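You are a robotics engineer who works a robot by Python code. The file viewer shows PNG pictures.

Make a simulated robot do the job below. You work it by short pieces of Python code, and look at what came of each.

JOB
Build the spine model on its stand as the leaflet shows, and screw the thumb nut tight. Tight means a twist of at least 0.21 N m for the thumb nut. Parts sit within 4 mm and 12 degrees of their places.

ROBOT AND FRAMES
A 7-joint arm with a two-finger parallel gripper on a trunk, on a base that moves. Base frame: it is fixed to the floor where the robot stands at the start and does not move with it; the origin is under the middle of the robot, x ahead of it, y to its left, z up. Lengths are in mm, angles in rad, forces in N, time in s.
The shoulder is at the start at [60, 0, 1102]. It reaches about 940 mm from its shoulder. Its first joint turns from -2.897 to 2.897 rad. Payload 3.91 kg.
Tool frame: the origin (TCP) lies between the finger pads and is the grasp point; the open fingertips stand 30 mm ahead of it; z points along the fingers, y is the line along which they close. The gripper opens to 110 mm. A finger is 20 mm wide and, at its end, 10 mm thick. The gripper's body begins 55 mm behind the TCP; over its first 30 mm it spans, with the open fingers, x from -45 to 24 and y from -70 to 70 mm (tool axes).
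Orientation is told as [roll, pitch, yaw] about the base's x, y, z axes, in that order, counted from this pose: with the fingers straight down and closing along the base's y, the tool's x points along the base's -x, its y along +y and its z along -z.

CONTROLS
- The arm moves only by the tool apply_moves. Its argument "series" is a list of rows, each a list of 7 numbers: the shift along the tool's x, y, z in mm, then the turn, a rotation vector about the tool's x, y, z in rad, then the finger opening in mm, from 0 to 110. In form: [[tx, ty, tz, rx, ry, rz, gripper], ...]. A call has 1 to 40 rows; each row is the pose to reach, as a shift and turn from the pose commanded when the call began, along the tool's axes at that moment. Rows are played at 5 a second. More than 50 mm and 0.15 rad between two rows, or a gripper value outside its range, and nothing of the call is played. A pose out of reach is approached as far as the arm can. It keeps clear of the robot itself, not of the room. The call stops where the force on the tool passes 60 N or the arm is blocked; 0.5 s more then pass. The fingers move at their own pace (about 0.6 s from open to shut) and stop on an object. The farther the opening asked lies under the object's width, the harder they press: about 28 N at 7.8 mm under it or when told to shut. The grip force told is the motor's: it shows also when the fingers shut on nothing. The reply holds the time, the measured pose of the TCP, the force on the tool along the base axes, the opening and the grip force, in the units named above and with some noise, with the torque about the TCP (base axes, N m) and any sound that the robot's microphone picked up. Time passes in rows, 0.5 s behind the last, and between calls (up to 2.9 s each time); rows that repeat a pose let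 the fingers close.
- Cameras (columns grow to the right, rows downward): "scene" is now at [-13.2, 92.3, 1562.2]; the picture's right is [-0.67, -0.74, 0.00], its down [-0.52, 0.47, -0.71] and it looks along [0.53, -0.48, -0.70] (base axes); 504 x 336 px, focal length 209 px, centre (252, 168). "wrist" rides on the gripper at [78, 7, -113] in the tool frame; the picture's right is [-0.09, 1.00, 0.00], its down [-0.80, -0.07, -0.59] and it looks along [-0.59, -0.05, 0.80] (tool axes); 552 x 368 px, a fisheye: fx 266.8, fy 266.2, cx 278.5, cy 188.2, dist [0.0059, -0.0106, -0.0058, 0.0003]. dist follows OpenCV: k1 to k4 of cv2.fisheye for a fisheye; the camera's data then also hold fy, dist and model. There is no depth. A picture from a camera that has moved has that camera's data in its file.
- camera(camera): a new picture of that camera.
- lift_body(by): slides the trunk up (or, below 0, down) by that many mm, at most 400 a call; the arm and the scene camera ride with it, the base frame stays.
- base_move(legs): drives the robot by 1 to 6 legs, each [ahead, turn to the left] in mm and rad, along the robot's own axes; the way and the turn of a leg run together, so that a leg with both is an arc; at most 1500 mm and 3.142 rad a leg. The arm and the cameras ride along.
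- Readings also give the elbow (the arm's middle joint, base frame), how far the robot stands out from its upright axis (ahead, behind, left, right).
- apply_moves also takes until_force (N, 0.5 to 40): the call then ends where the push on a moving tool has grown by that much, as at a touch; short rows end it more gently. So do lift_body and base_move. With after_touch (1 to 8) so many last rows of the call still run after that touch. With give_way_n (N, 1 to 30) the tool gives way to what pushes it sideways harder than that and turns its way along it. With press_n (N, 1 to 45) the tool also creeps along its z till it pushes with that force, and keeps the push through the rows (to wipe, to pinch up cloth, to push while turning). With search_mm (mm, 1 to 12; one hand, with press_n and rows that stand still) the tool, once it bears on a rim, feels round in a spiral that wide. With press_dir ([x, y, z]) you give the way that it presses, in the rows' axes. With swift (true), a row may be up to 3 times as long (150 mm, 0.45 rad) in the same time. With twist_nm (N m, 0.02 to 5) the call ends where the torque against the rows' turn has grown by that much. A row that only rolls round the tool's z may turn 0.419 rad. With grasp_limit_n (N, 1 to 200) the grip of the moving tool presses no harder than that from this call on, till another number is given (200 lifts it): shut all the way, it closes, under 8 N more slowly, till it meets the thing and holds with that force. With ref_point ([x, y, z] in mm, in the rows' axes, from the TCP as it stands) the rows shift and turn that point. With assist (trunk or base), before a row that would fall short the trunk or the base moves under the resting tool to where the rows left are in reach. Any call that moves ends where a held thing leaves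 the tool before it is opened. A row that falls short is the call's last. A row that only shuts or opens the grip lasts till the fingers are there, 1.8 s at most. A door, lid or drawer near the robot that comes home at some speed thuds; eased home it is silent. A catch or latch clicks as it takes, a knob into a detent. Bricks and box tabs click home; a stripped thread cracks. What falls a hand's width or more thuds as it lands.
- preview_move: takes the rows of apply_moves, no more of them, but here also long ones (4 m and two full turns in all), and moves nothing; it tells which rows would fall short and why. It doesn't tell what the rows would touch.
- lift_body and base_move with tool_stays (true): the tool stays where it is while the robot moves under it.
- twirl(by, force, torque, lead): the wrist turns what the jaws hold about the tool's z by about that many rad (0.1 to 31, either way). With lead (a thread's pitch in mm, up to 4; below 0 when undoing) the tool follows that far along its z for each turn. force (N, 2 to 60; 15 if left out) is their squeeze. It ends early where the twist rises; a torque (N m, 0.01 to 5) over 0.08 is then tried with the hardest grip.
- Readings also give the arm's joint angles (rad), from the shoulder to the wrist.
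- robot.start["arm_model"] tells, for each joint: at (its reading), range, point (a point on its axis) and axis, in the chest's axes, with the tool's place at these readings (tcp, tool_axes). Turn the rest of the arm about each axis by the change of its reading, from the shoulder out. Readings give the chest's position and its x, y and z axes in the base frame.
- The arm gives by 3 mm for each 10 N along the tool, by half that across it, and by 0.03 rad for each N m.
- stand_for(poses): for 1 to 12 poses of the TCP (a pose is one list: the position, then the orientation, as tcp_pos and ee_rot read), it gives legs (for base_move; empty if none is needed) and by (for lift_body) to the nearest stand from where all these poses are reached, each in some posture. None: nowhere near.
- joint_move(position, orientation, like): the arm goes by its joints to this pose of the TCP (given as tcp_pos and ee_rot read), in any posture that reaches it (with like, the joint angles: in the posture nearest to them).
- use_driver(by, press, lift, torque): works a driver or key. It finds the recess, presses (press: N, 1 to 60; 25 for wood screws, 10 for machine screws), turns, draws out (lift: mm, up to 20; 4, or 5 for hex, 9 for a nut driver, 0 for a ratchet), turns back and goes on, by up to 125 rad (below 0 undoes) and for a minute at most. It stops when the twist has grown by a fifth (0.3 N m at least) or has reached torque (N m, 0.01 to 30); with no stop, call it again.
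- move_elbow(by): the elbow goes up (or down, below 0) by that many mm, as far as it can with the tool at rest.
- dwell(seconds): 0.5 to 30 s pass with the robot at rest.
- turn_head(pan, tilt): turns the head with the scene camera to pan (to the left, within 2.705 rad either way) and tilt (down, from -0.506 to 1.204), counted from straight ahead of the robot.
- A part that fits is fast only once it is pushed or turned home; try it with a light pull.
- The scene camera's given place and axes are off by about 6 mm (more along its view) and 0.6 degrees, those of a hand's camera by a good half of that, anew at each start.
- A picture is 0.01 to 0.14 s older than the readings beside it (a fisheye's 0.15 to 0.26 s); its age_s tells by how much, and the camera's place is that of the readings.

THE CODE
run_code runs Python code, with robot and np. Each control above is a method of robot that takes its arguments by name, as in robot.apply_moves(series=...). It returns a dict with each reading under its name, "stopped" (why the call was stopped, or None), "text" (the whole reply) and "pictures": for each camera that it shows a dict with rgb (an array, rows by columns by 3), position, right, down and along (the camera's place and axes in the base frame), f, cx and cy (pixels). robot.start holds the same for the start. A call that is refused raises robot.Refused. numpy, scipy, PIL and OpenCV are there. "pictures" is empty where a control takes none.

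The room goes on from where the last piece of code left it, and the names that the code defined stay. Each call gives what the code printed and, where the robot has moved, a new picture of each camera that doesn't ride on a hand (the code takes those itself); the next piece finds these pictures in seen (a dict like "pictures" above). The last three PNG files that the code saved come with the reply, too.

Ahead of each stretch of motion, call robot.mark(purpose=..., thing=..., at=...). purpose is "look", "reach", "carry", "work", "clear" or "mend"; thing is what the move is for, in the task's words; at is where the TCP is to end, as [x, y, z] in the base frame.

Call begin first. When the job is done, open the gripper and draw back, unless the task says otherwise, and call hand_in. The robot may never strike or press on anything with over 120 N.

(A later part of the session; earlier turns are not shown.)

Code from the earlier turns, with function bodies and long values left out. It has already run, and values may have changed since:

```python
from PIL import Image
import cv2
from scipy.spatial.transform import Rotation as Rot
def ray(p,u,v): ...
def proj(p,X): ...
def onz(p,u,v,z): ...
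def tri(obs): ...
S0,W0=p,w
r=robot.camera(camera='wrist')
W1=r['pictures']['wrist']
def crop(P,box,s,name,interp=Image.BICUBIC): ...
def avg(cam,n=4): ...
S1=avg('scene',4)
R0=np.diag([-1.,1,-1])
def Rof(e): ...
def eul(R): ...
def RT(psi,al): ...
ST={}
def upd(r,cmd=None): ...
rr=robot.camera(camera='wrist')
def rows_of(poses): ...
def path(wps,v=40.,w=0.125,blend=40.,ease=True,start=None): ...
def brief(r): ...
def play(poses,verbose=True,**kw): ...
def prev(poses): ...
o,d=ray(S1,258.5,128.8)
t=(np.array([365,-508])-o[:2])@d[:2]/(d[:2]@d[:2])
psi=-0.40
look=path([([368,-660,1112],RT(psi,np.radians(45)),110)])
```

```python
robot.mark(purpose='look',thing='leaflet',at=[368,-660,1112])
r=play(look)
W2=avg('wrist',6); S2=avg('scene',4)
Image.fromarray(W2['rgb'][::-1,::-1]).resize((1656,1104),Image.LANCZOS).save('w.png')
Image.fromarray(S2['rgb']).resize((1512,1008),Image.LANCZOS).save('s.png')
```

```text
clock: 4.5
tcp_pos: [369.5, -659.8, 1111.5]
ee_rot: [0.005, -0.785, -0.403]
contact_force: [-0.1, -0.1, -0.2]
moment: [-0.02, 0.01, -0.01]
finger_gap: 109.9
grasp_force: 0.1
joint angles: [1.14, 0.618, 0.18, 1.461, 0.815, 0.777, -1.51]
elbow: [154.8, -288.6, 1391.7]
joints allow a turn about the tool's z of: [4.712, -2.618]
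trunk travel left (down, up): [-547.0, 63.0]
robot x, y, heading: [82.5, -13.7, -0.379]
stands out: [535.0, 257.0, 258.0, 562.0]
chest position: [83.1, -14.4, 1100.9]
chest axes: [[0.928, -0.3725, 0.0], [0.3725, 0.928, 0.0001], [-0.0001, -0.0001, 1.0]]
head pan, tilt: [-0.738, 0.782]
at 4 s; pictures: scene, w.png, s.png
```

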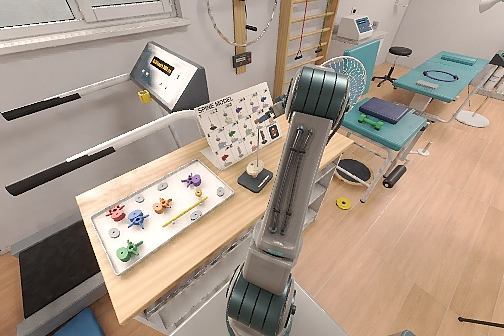

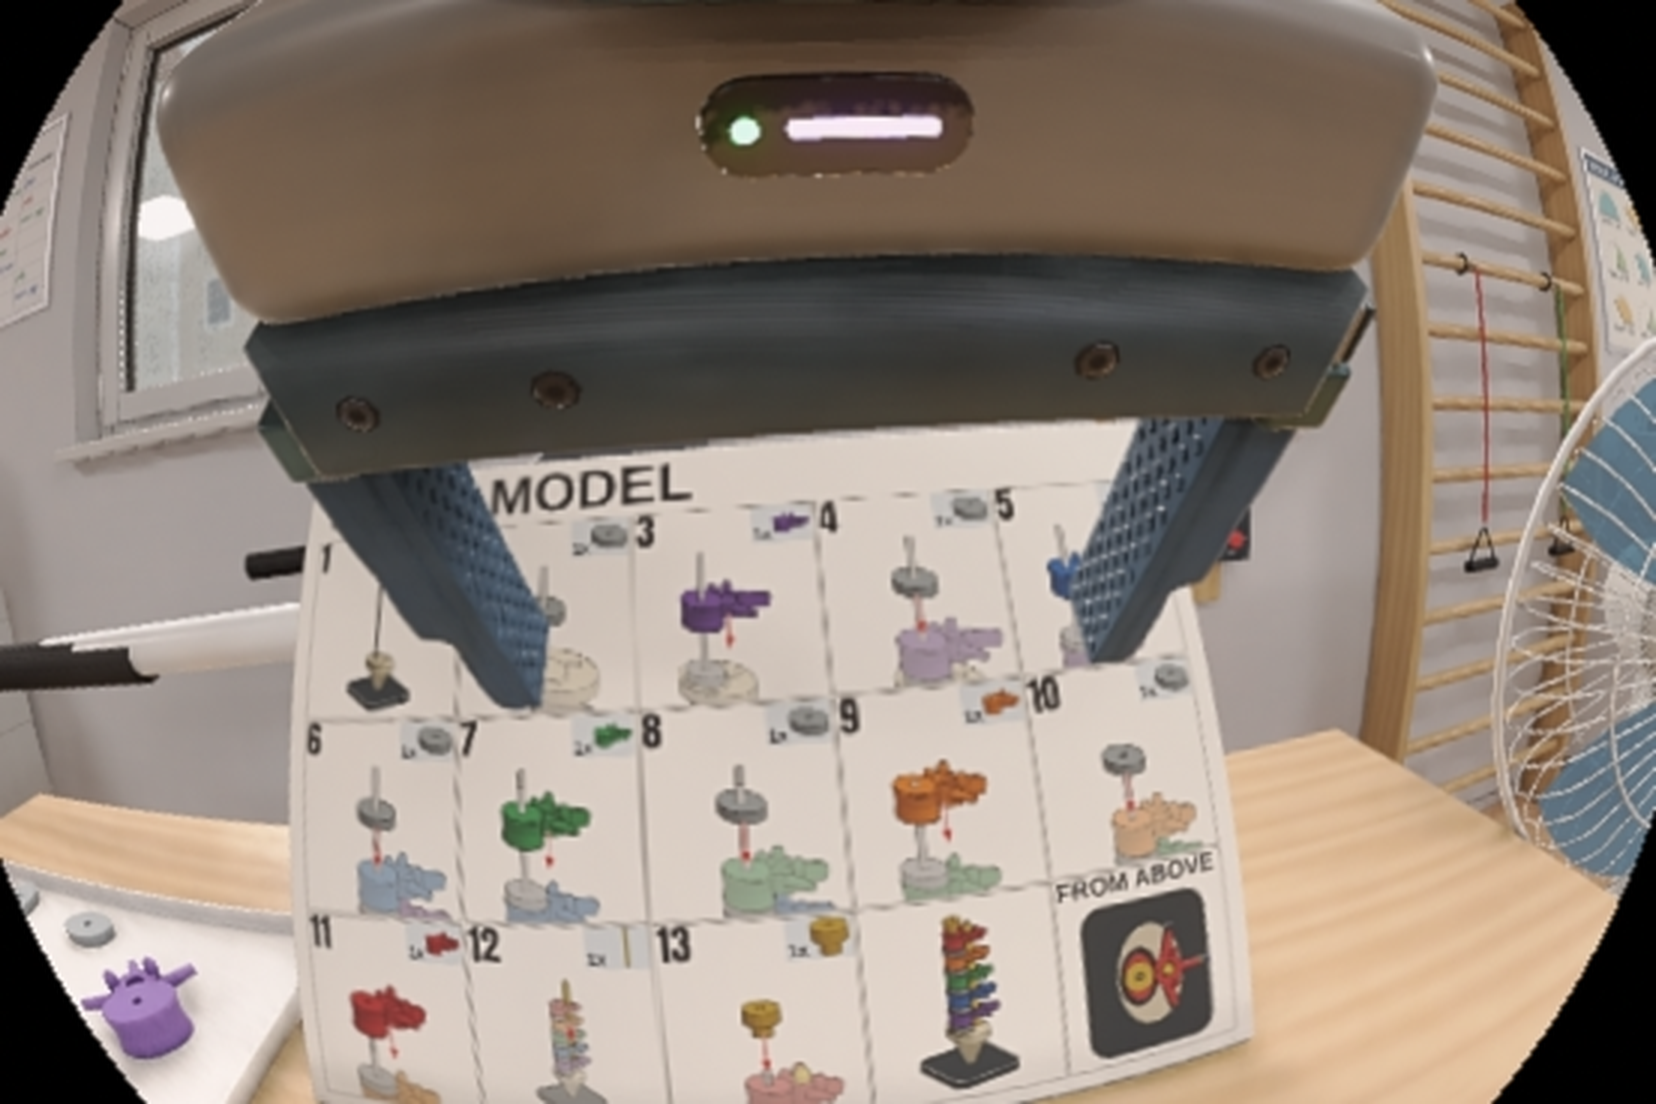

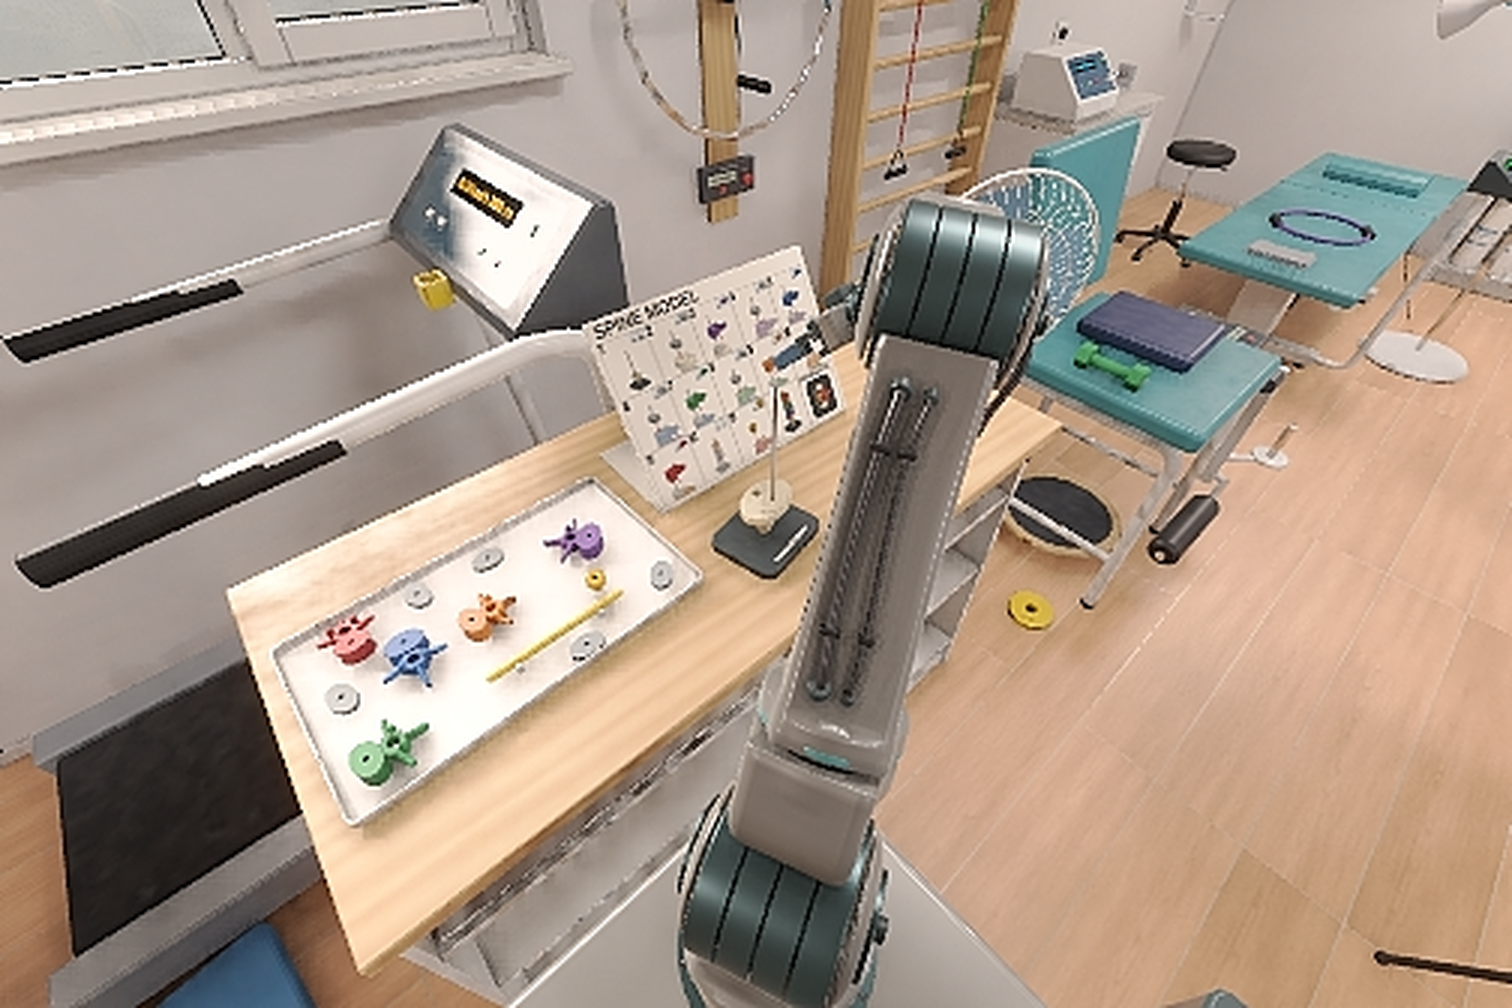

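```python
def cropf(P,box,s,name,interp=Image.BICUBIC):
    x0,y0,x1,y1=box
    Image.fromarray(P['rgb'][::-1,::-1][y0:y1,x0:x1]).resize(((x1-x0)*s,(y1-y0)*s),interp).save(name)
W2=avg('wrist',12)
cropf(W2,(210,230,425,368),8,'a.png',Image.LANCZOS)
cropf(W2,(95,160,310,368),7,'b.png',Image.LANCZOS)
crop(S2,(225,115,290,200),14,'c.png')
```

```text
at 4 s; pictures: a.png, b.png, c.png
```

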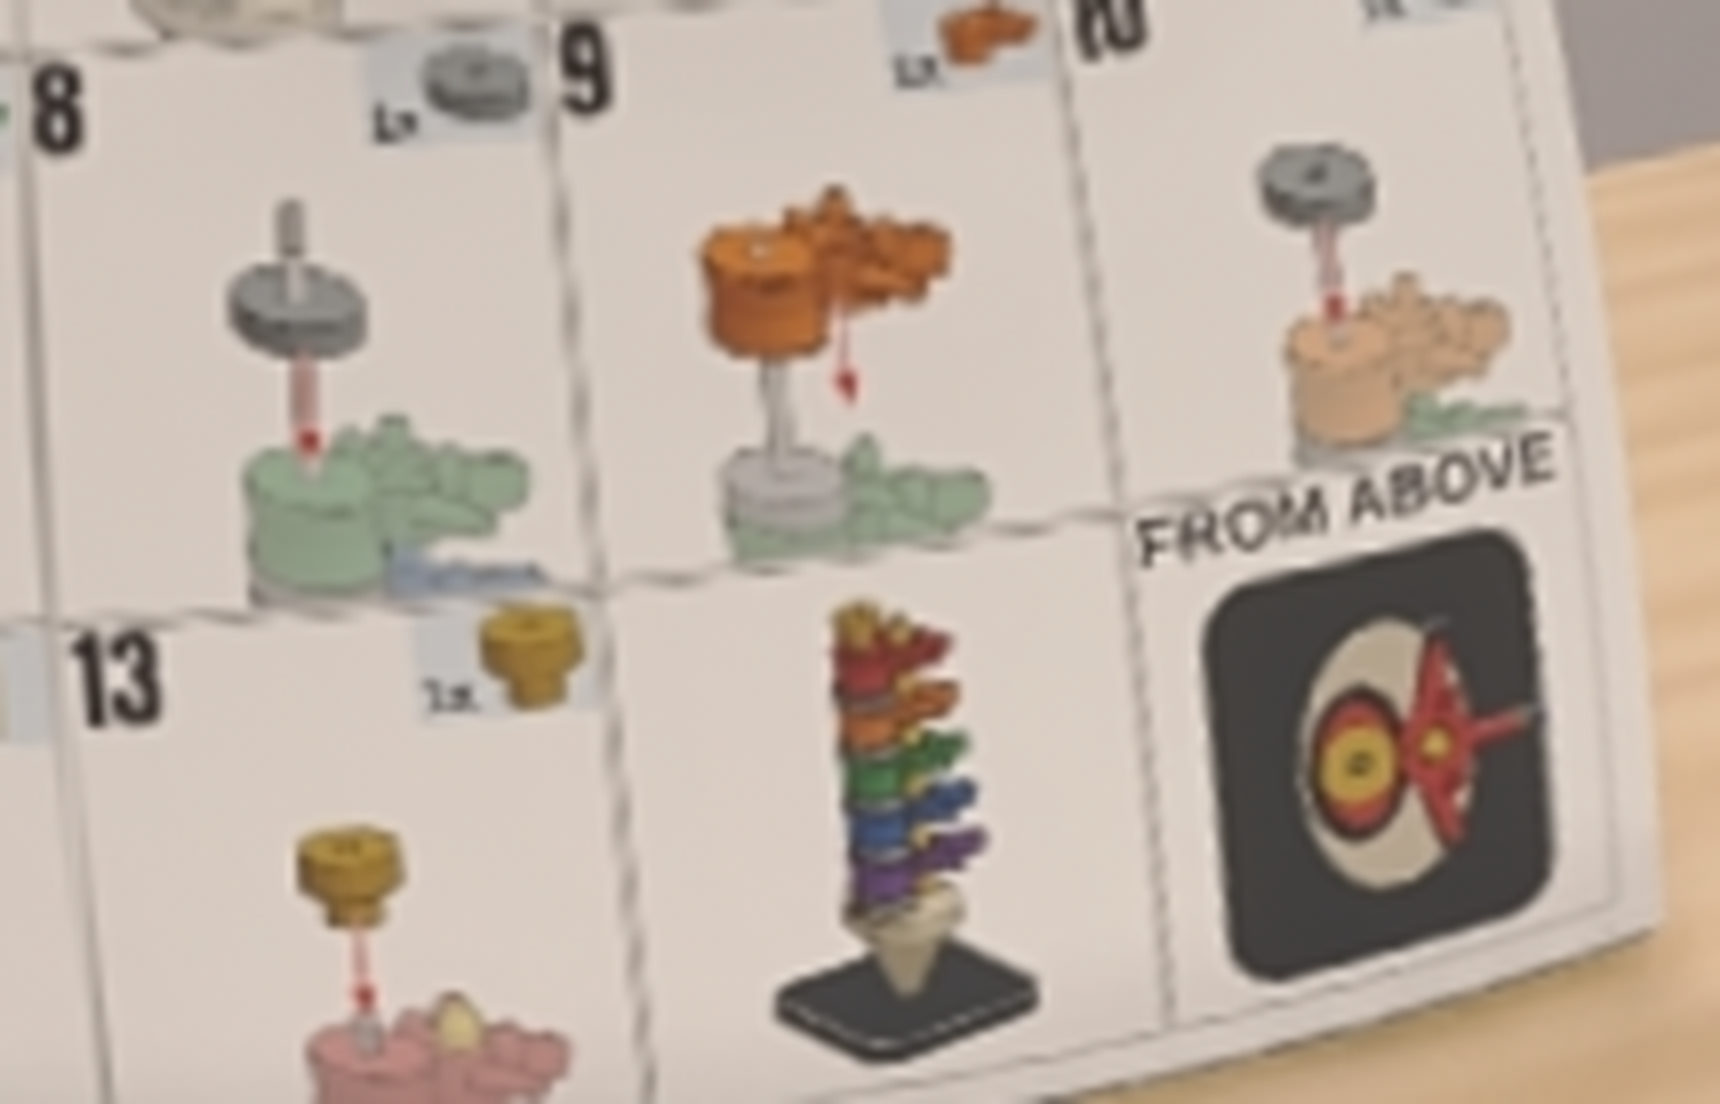

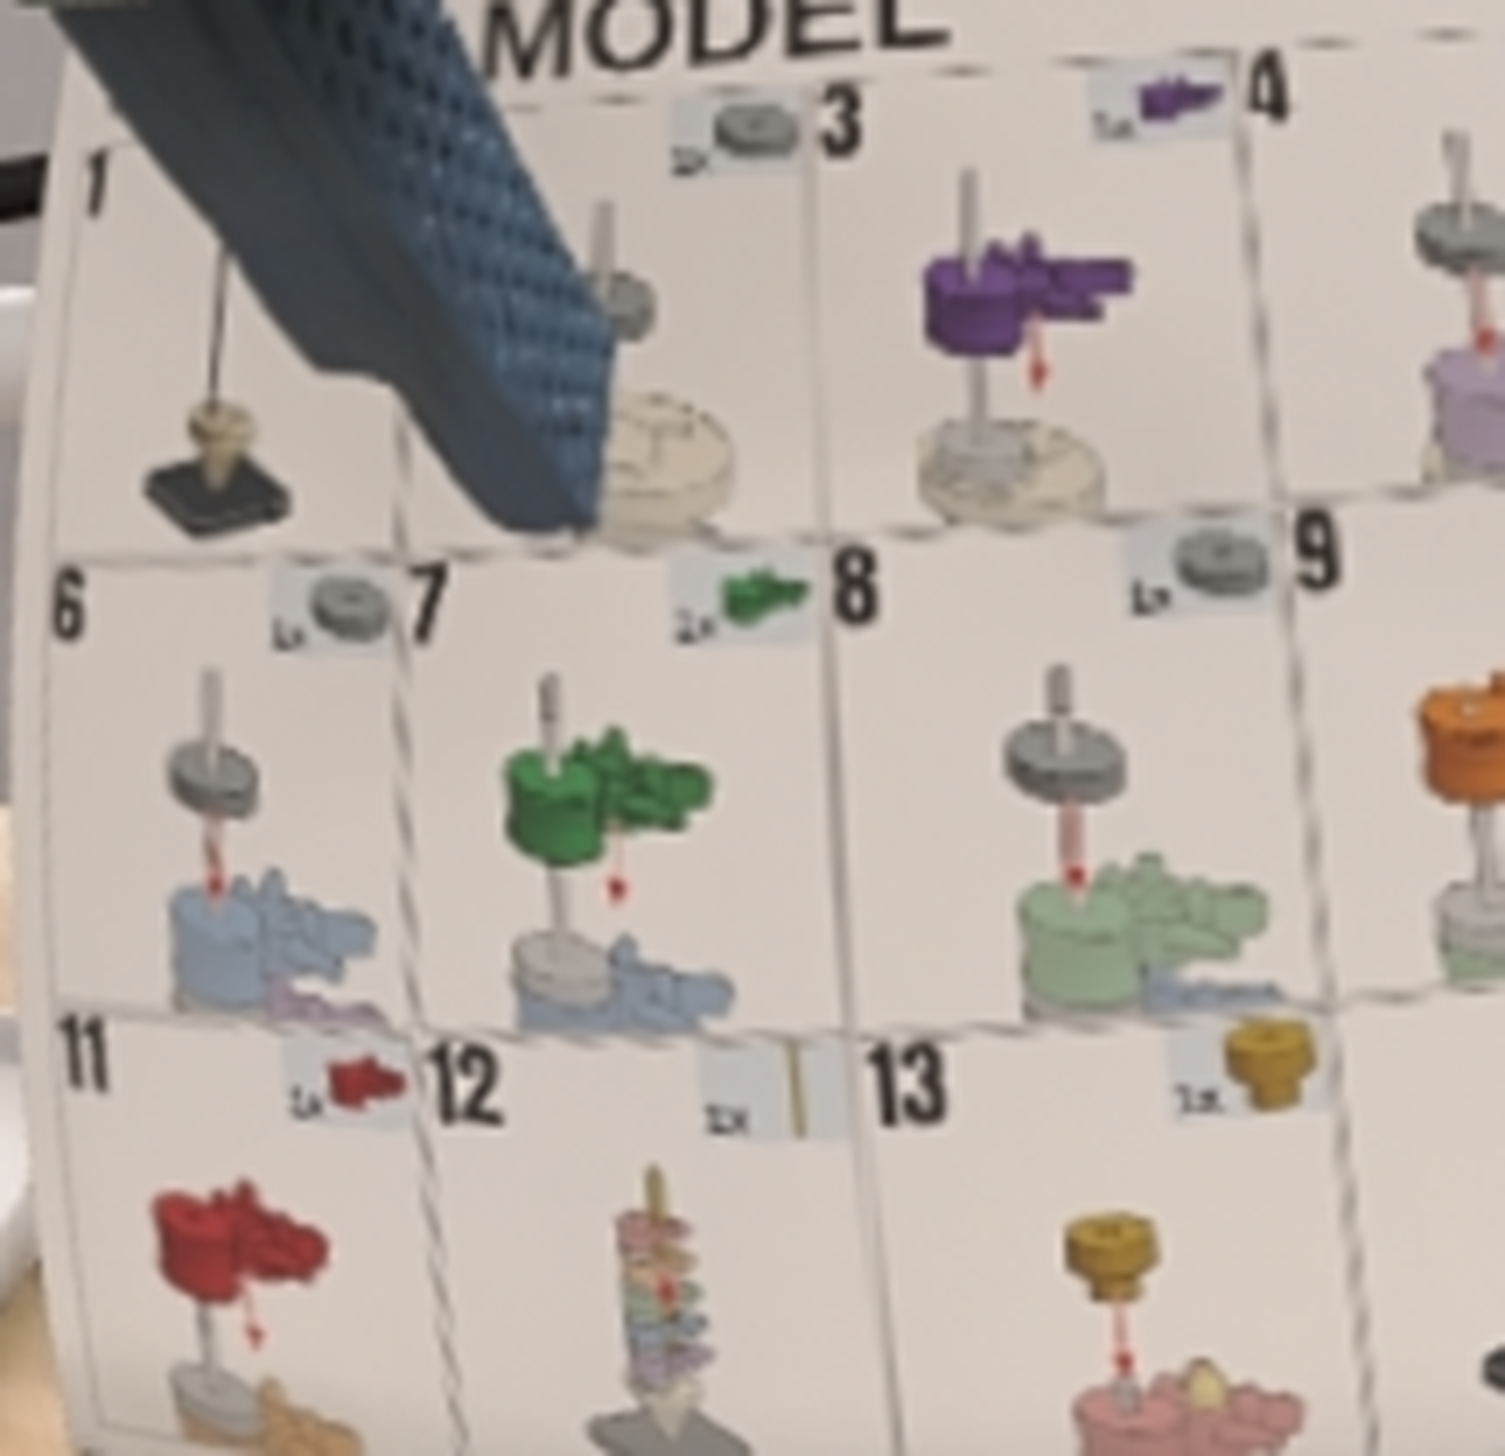

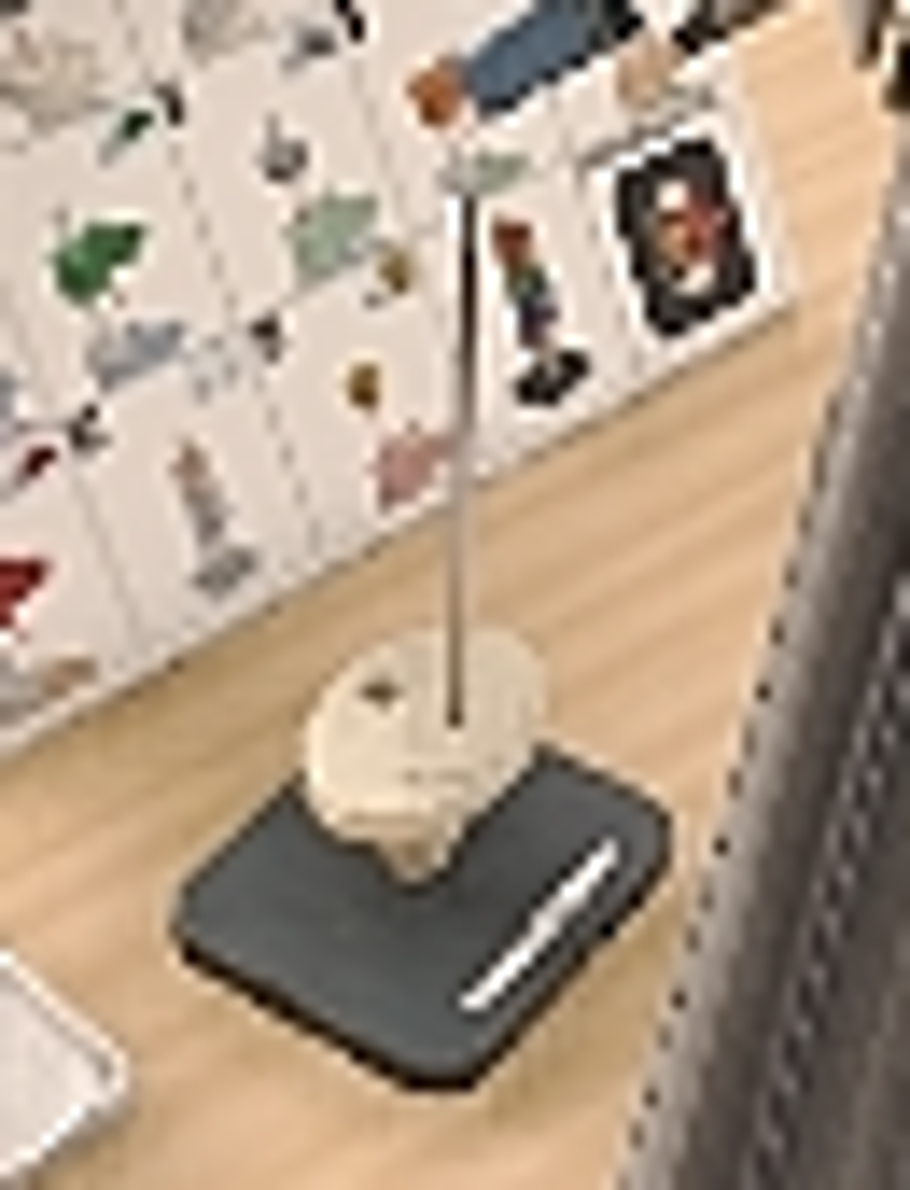

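```python
def b2(X,Y): return 85+X/10,155+Y/10
def s0(X,Y): return 140+X/10,85+Y/10
def wf(X,Y,s=3): return 552-X/s,368-Y/s
print('purple hole',tri([(S1,*b2(1115,235)),(S0,*s0(990,715)),(W2,*wf(138,1001))]))
print('D3',tri([(S1,*b2(775,308)),(S0,*s0(706,705)),(W2,*wf(88,925))]))
print('green',tri([(S1,*b2(373,975)),(S0,*s0(252,1102)),(W1,1570/3,636/3)]))
zf=858
V={}
for n,pts in dict(purple=[(1115,235),(1050,238),(965,258)],blue=[(495,585),(527,645),(583,733)],green=[(373,975),(462,925),(578,868)],orange=[(723,514),(790,470),(865,445)],red=[(320,590),(298,547),(298,547)]).items():
    h=onz(S1,*b2(*pts[0]),zf+28);c=onz(S1,*b2(*pts[1]),zf+20);t=onz(S1,*b2(*pts[2]),zf+18)
    V[n]=(h,np.arctan2(*(t-h)[1::-1]))
    print(n,h,np.linalg.norm((c-h)[:2]).round(1),np.linalg.norm((t-h)[:2]).round(1),np.degrees(np.arctan2(*(c-h)[1::-1])).round(),np.degrees(V[n][1]).round())
D={}
for n,pt in dict(D1=(1355,358),D2=(1105,595),D3=(775,308),D4=(543,428),D5=(288,773)).items():
    D[n]=onz(S1,*b2(*pt),zf+8);print(n,D[n])
print('nut',onz(S1,*b2(1135,374),zf+18),'cord',onz(S1,*b2(775,718),zf+20),onz(S1,*b2(1225,420),zf+20))
def c2(X,Y): return 225+X/14,115+Y/14
for pt in [(175,915),(440,1072),(675,830),(555,745),(465,1003),(615,850)]: print(onz(S2,*c2(*pt),zf+8))
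print(onz(S2,*c2(456,722),945),onz(S2,*c2(380,692),945))
# top-down view of tray
def ortho(P,c,z,size,res,psi=0):
    n0,n1=int(size[0]/res),int(size[1]/res)
    a=(np.arange(n0)-n0/2+.5)*res;b=(np.arange(n1)-n1/2+.5)*res
    A,B=np.meshgrid(a,b)  # A: to the right, B: down
    fw=np.array([np.cos(psi),np.sin(psi)]);rt=np.array([np.sin(psi),-np.cos(psi)])
    X=np.stack([c[0]+A*rt[0]-B*fw[0],c[1]+A*rt[1]-B*fw[1],np.full(A.shape,z,float)],-1)
    uv=proj(P,X.reshape(-1,3)).reshape(n1,n0,2).astype(np.float32)-0.5
    return cv2.remap(P['rgb'],uv[...,0],uv[...,1],cv2.INTER_CUBIC)
Image.fromarray(ortho(S2,(650,-220),zf+8,(560,330),0.35,-0.38)).save('a.png')
Image.fromarray(ortho(S2,(650,-220),zf+26,(560,330),0.35,-0.38)).save('b.png')
```

```text
purple hole (array([ 587.889, -369.338,  891.706]), [np.float64(0.333717374150439), np.float64(0.5076727466179429), np.float64(0.24580455273974106)])
D3 (array([ 703.469, -280.786,  875.107]), [np.float64(1.9352696715469964), np.float64(0.3609992054901973), np.float64(1.583330188637811)])
green (array([593.658,   5.036, 898.205]), [np.float64(8.467584395532729), np.float64(5.8420491775641965), np.float64(14.281750669614295)])
purple [ 592.116 -373.521  886.   ] 31.8 67.1 16.0 30.0
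blue [ 694.307 -125.773  886.   ] 26.9 75.0 155.0 158.0
green [612.148  -0.852 886.   ] 26.8 63.3 -105.0 -113.0
orange [ 640.257 -187.634  886.   ] 30.9 57.8 -95.0 -110.0
red [751.8   -95.439 886.   ] 33.9 35.9 -20.0 -20.0
D1 [ 471.487 -373.543  866.   ]
D2 [ 495.996 -231.403  866.   ]
D3 [ 713.809 -286.933  866.   ]
D4 [ 754.074 -195.231  866.   ]
D5 [716.103 -41.72  866.   ]
nut [ 544.283 -319.726  876.   ] cord [ 565.345 -131.757  878.   ] [ 495.649 -315.055  878.   ]
[ 434.708 -457.703  866.   ]
[ 331.628 -436.692  866.   ]
[ 305.006 -562.068  866.   ]
[ 356.166 -581.236  866.   ]
[ 336.178 -464.803  866.   ]
[ 319.272 -545.175  866.   ]
[ 358.412 -502.809  945.   ] [ 384.755 -504.581  945.   ]
at 4 s; pictures: a.png, b.png
```

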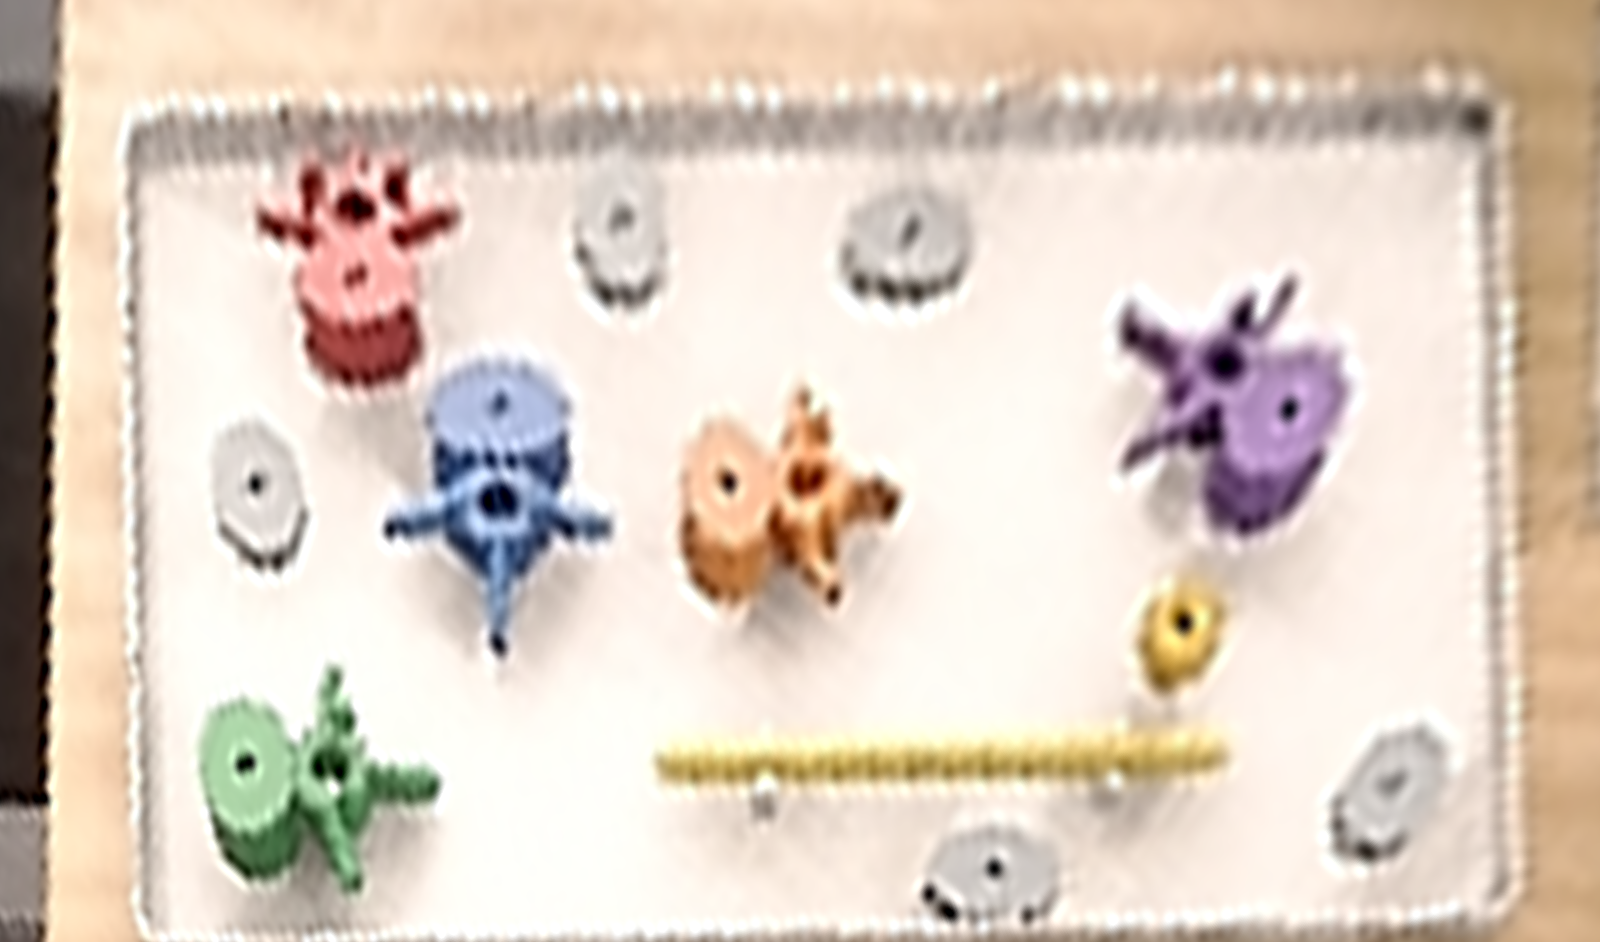

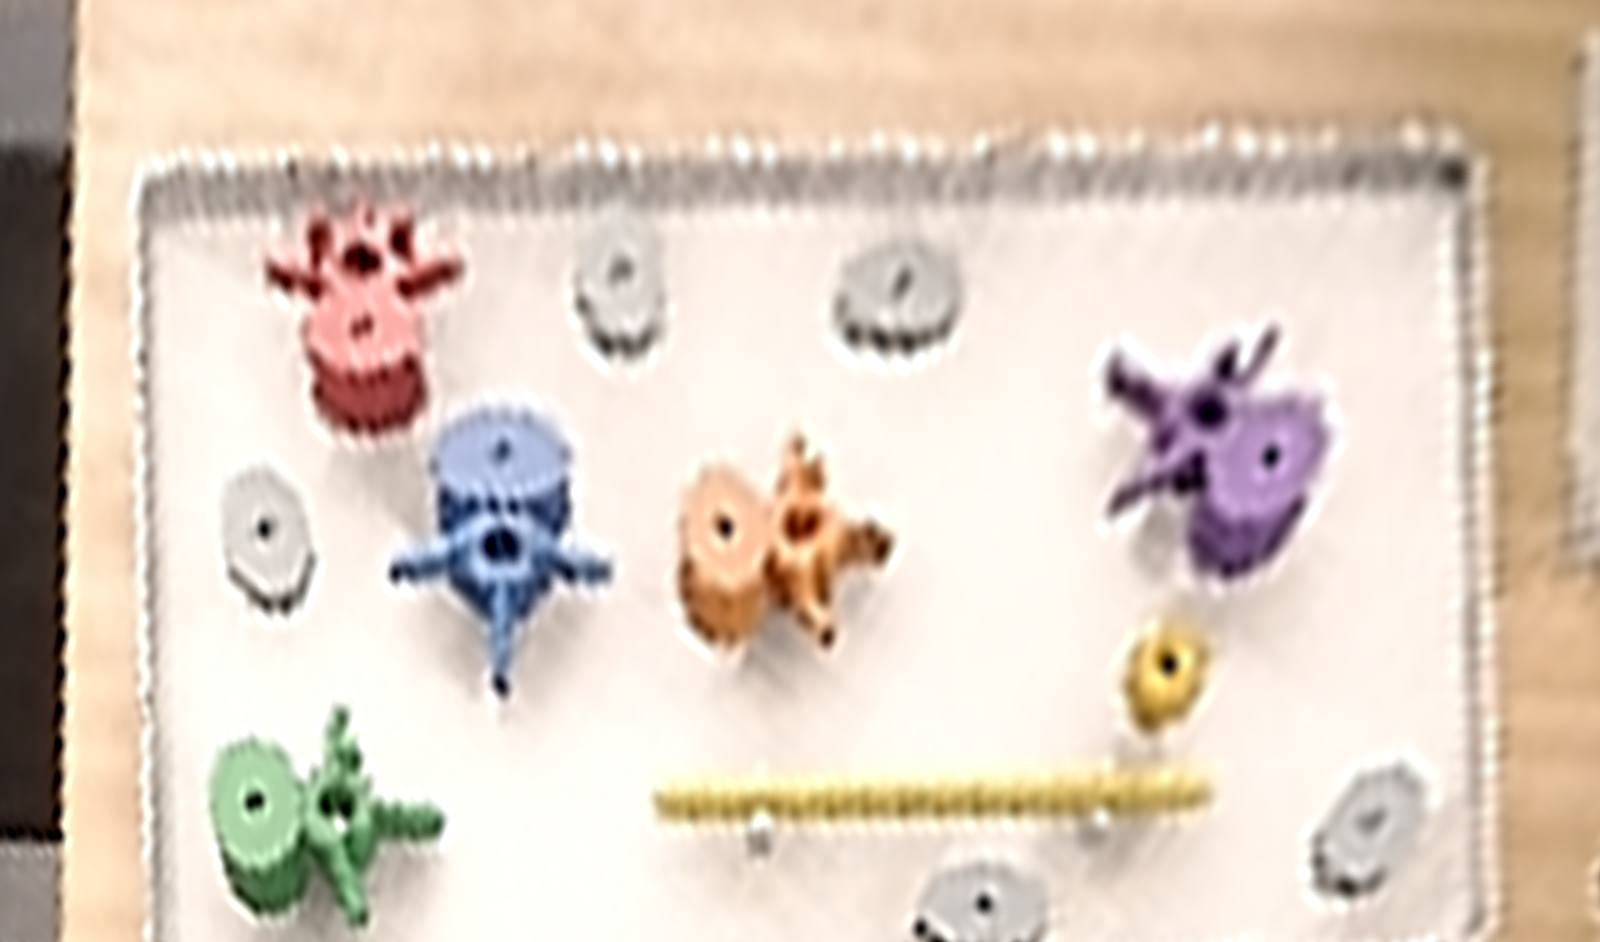

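```python
from scipy.optimize import least_squares
AM=robot.start['arm_model']; q0=np.array(AM['at']); QR=np.array(AM['range'])
AP=np.array(AM['point']);AX=np.array(AM['axis']);AX/=np.linalg.norm(AX,axis=1)[:,None]
def chest(r=None):
    r=r or ST['r']; return np.array(r['chest position']),np.array(r['chest axes']).T
def fk(q,ch=None):
    cp,cR=ch or chest()
    R=np.eye(3);t=np.zeros(3);pts=[]
    for i in range(7):
        pts.append(R@AP[i]+t)
        Ri=Rot.from_rotvec(AX[i]*(q[i]-q0[i])).as_matrix()
        t=t+R@(AP[i]-Ri@AP[i]);R=R@Ri
    P=R@np.array(AM['tcp'])+t; Rt=R@np.array(AM['tool_axes']).T
    return cp+cR@P,cR@Rt,cp+np.array(pts)@cR.T
def ik(P,R,qi,ch=None,w=2.0):
    qi=np.clip(qi,QR[:,0]+1e-3,QR[:,1]-1e-3)
    def f(q):
        p_,R_,_=fk(q,ch); return np.r_[p_-P,300*Rot.from_matrix(R_@R.T).as_rotvec(),w*(q-qi)*np.array([1,1,2,1,.5,.5,.3])]
    s=least_squares(f,qi,bounds=(QR[:,0],QR[:,1]))
    return s.x,np.linalg.norm(s.fun[:6])
p_,R_,pts=fk(ST['q']);print(p_,ST['p'],eul(R_),pts)
AL=np.radians(40)
CORN=np.array([10,0,30.])
def tcp_for(pt,psi,al,off=CORN):
    R=RT(psi,al); return np.asarray(pt,float)-R@off,R
T={'D2':([492,-228,862],-12),'D3':([703,-281,862],-17),'D5':([708,-40,862],-97),'D5b':([708,-40,862],83),'purple':([588,-369,870],30),'blue':([690,-124,870],158),'green':([608,0,870],-113),'orange':([636,-186,870],-110),'red':([747,-94,870],-20),'D1':([468,-370,862],213),'D4':([746,-192,862],68),'rodtop':([360,-505,1140],-12),'rodlow':([360,-505,946],-12)}
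for n,(pt,ps) in T.items():
    P,R=tcp_for(pt,np.radians(ps),AL)
    best=[]
    for q5 in (0,1.2,-1.2):
      for q7 in (-2.5,0,2.5):
        qi=np.array([0.2,0.8,0,1.3,q5,1.0,q7]); q,e=ik(P,R,qi); best.append((round(e,0),np.abs(q-np.array([.2,.8,0,1.3,0,1,-1.4])).sum(),q))
    best.sort(key=lambda x:x[:2]); print(n,best[0][0],best[0][2])
```

```text
[ 368.797 -658.578 1110.058] [ 369.5 -659.8 1111.5] [ 0.007 -0.786 -0.405] [[ 138.796  -36.734  941.   ]
 [ 138.809  -36.654 1101.   ]
 [ 142.029 -102.676 1193.806]
 [ 157.83  -286.529 1389.138]
 [ 182.701 -400.273 1368.63 ]
 [ 235.028 -602.679 1254.997]
 [ 280.705 -621.766 1205.505]]
D2 8.0 [ 0.265  0.579 -0.005  2.566 -0.454 -0.693  0.011]
D3 0.0 [ 0.186  0.77   0.157  1.94  -0.069 -0.251 -0.124]
D5 0.0 [-0.613  0.985  0.002  1.41  -0.724  1.149  2.369]
D5b 0.0 [-0.011  0.928  0.166  1.557  0.728  0.919 -2.239]
purple 0.0 [ 0.513  0.815  0.002  1.773  1.104  0.79  -2.32 ]
blue 0.0 [-0.135  1.245  0.115  0.817  0.028  1.767 -2.933]
green 0.0 [-0.664  0.871  0.04   1.641 -0.579  1.203  2.662]
orange 0.0 [-0.367  0.861 -0.017  1.662 -0.773  1.033  2.442]
red 0.0 [-0.353  0.747  0.014  1.94   0.799 -0.306 -0.524]
D1 0.0 [ 0.121  0.829 -0.018  1.777 -0.711  1.032  2.578]
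D4 0.0 [ 0.177  1.036  0.134  1.304  0.7    1.013 -2.116]
rodtop 0.0 [ 0.891  0.226 -0.134  1.852  0.855  0.965 -1.662]
rodlow 0.0 [ 0.933  0.539 -0.09   2.04   1.279  0.717 -2.254]
at 4 s; pictures: none, as the robot has not moved
```

```python
VIEWS={'W2':W2}
def shot(name,n=6,show=True,box=None,s=3):
    P=avg('wrist',n); P['tcp']=ST['p'].copy();P['R']=ST['R'].copy();P['cp']=ST['cp'].copy();P['cR']=ST['cR'].copy();P['gap']=ST['r']['finger_gap'];P['q']=ST['q'].copy()
    VIEWS[name]=P
    if show:
        cropf(P,box or (0,108,552,368),s,'w_%s.png'%name,Image.LANCZOS)
    return P
PS=np.radians(-12)
robot.mark(purpose='reach',thing='first disc',at=[482,-226,890])
pp=path([([280,-635,1150],RT(-0.33,np.radians(42)),100),([275,-490,1170],RT(PS,np.radians(38)),85)])
prev(pp); r=play(pp)
shot('A1')
S3=avg('scene',4); crop(S3,(180,50,340,210),8,'s.png')
```

```text
every row is in reach
clock: 6.6
tcp_pos: [274.8, -489.5, 1169.4]
ee_rot: [-0.001, -0.667, -0.214]
contact_force: [0.5, 0.0, -0.6]
moment: [-0.01, 0.03, -0.01]
finger_gap: 85.1
grasp_force: 0.0
joint angles: [1.302, 0.173, 0.161, 1.916, 0.749, 1.009, -1.712]
elbow: [130.0, -137.6, 1469.4]
joints allow a turn about the tool's z of: [4.712, -1.222]
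trunk travel left (down, up): [-547.0, 63.0]
robot x, y, heading: [82.5, -13.7, -0.379]
stands out: [389.0, 257.0, 258.0, 437.0]
chest position: [83.1, -14.5, 1100.9]
chest axes: [[0.928, -0.3725, -0.0001], [0.3725, 0.928, 0.0001], [0.0, -0.0002, 1.0]]
head pan, tilt: [-0.738, 0.782]
at 7 s; pictures: scene, w_A1.png, s.png
```

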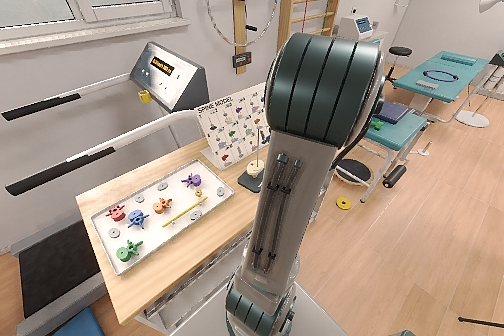

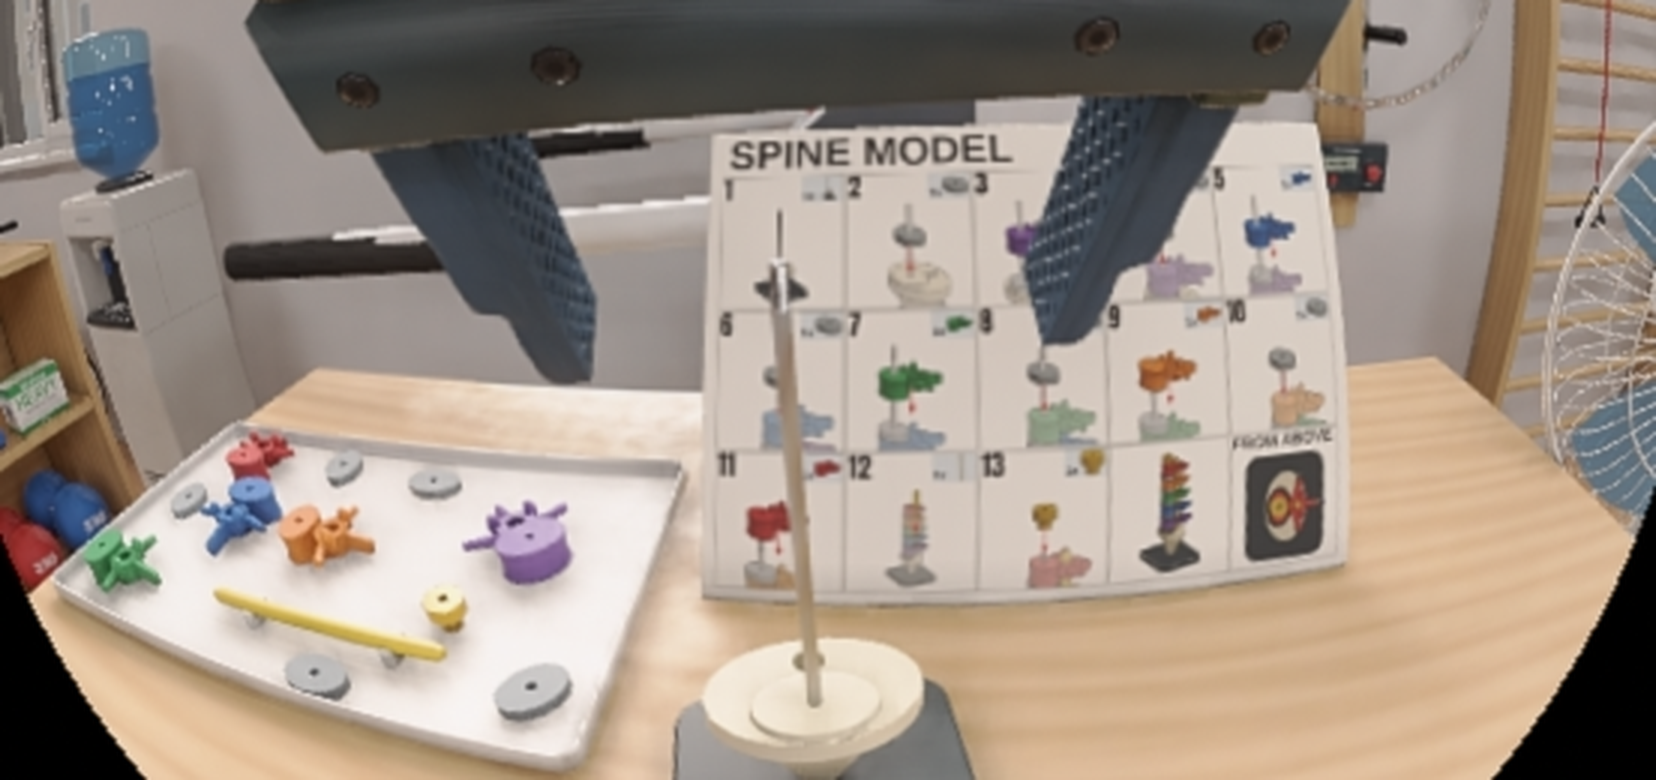

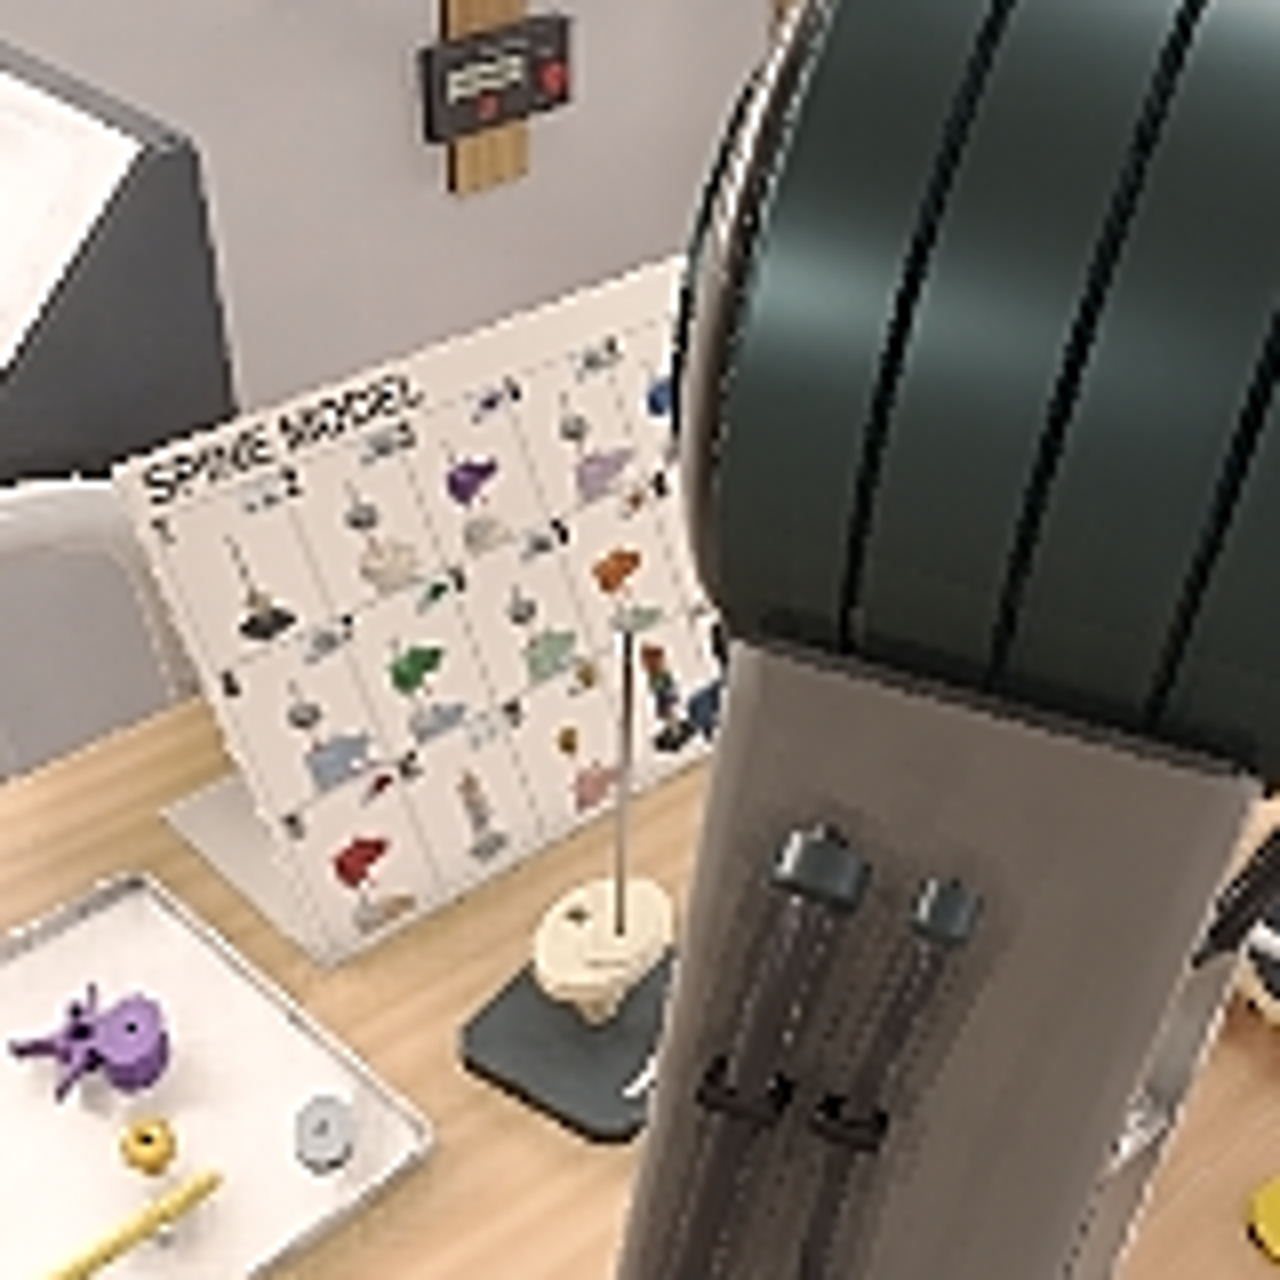

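```python
A1=VIEWS['A1']
def camtool(P): 
    Rc=np.array([P['right'],P['down'],P['along']]).T
    return P['R'].T@(P['position']-P['tcp']),P['R'].T@Rc
print(camtool(A1))
q1=robot.camera(camera='wrist')['pictures']['wrist'];q2=robot.camera(camera='wrist')['pictures']['wrist'];print(q1['position'],q2['position'],q1['along'],q2['along'],np.abs(q1['rgb'].astype(int)-q2['rgb']).mean())
CT,CR=camtool(A1)
def fake(Pp,R,ct=None,cr=None):
    ct=CT if ct is None else ct; cr=CR if cr is None else cr
    Rc=R@cr; P=dict(A1); P.update(position=Pp+R@ct,right=Rc[:,0],down=Rc[:,1],along=Rc[:,2]); return P
F=np.array([552,368])
for Pp,ps in [([370,-320,1060],-15),([350,-350,1090],-15),([400,-290,1010],-15)]:
    f=fake(np.array(Pp,float),RT(np.radians(ps),AL))
    print(Pp,(F-proj(f,[[360,-505,1130],[360,-505,945],[492,-228,868],[746,-192,868],[468,-370,868],[608,0,890]])).round().tolist())
cropf(A1,(215,180,325,368),8,'a.png',Image.BICUBIC)
cropf(A1,(15,240,235,368),8,'b.png',Image.BICUBIC)
```

```text
(array([  79.326,    7.021, -111.851]), array([[-0.09 , -0.8  , -0.593],
       [ 0.996, -0.073, -0.052],
       [-0.001, -0.595,  0.803]]))
[ 147.8 -454.6 1208.2] [ 147.8 -454.6 1208.2] [ 0.93  -0.256 -0.264] [ 0.93  -0.256 -0.264] 10.10382206994329
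[370, -320, 1060] [[478.0, 77.0], [458.0, 272.0], [176.0, 328.0], [158.0, 244.0], [296.0, 316.0], [48.0, 278.0]]
[350, -350, 1090] [[444.0, 109.0], [421.0, 297.0], [160.0, 337.0], [149.0, 254.0], [269.0, 329.0], [46.0, 287.0]]
[400, -290, 1010] [[510.0, 29.0], [506.0, 228.0], [193.0, 309.0], [167.0, 225.0], [333.0, 291.0], [43.0, 258.0]]
at 7 s; pictures: a.png, b.png
```

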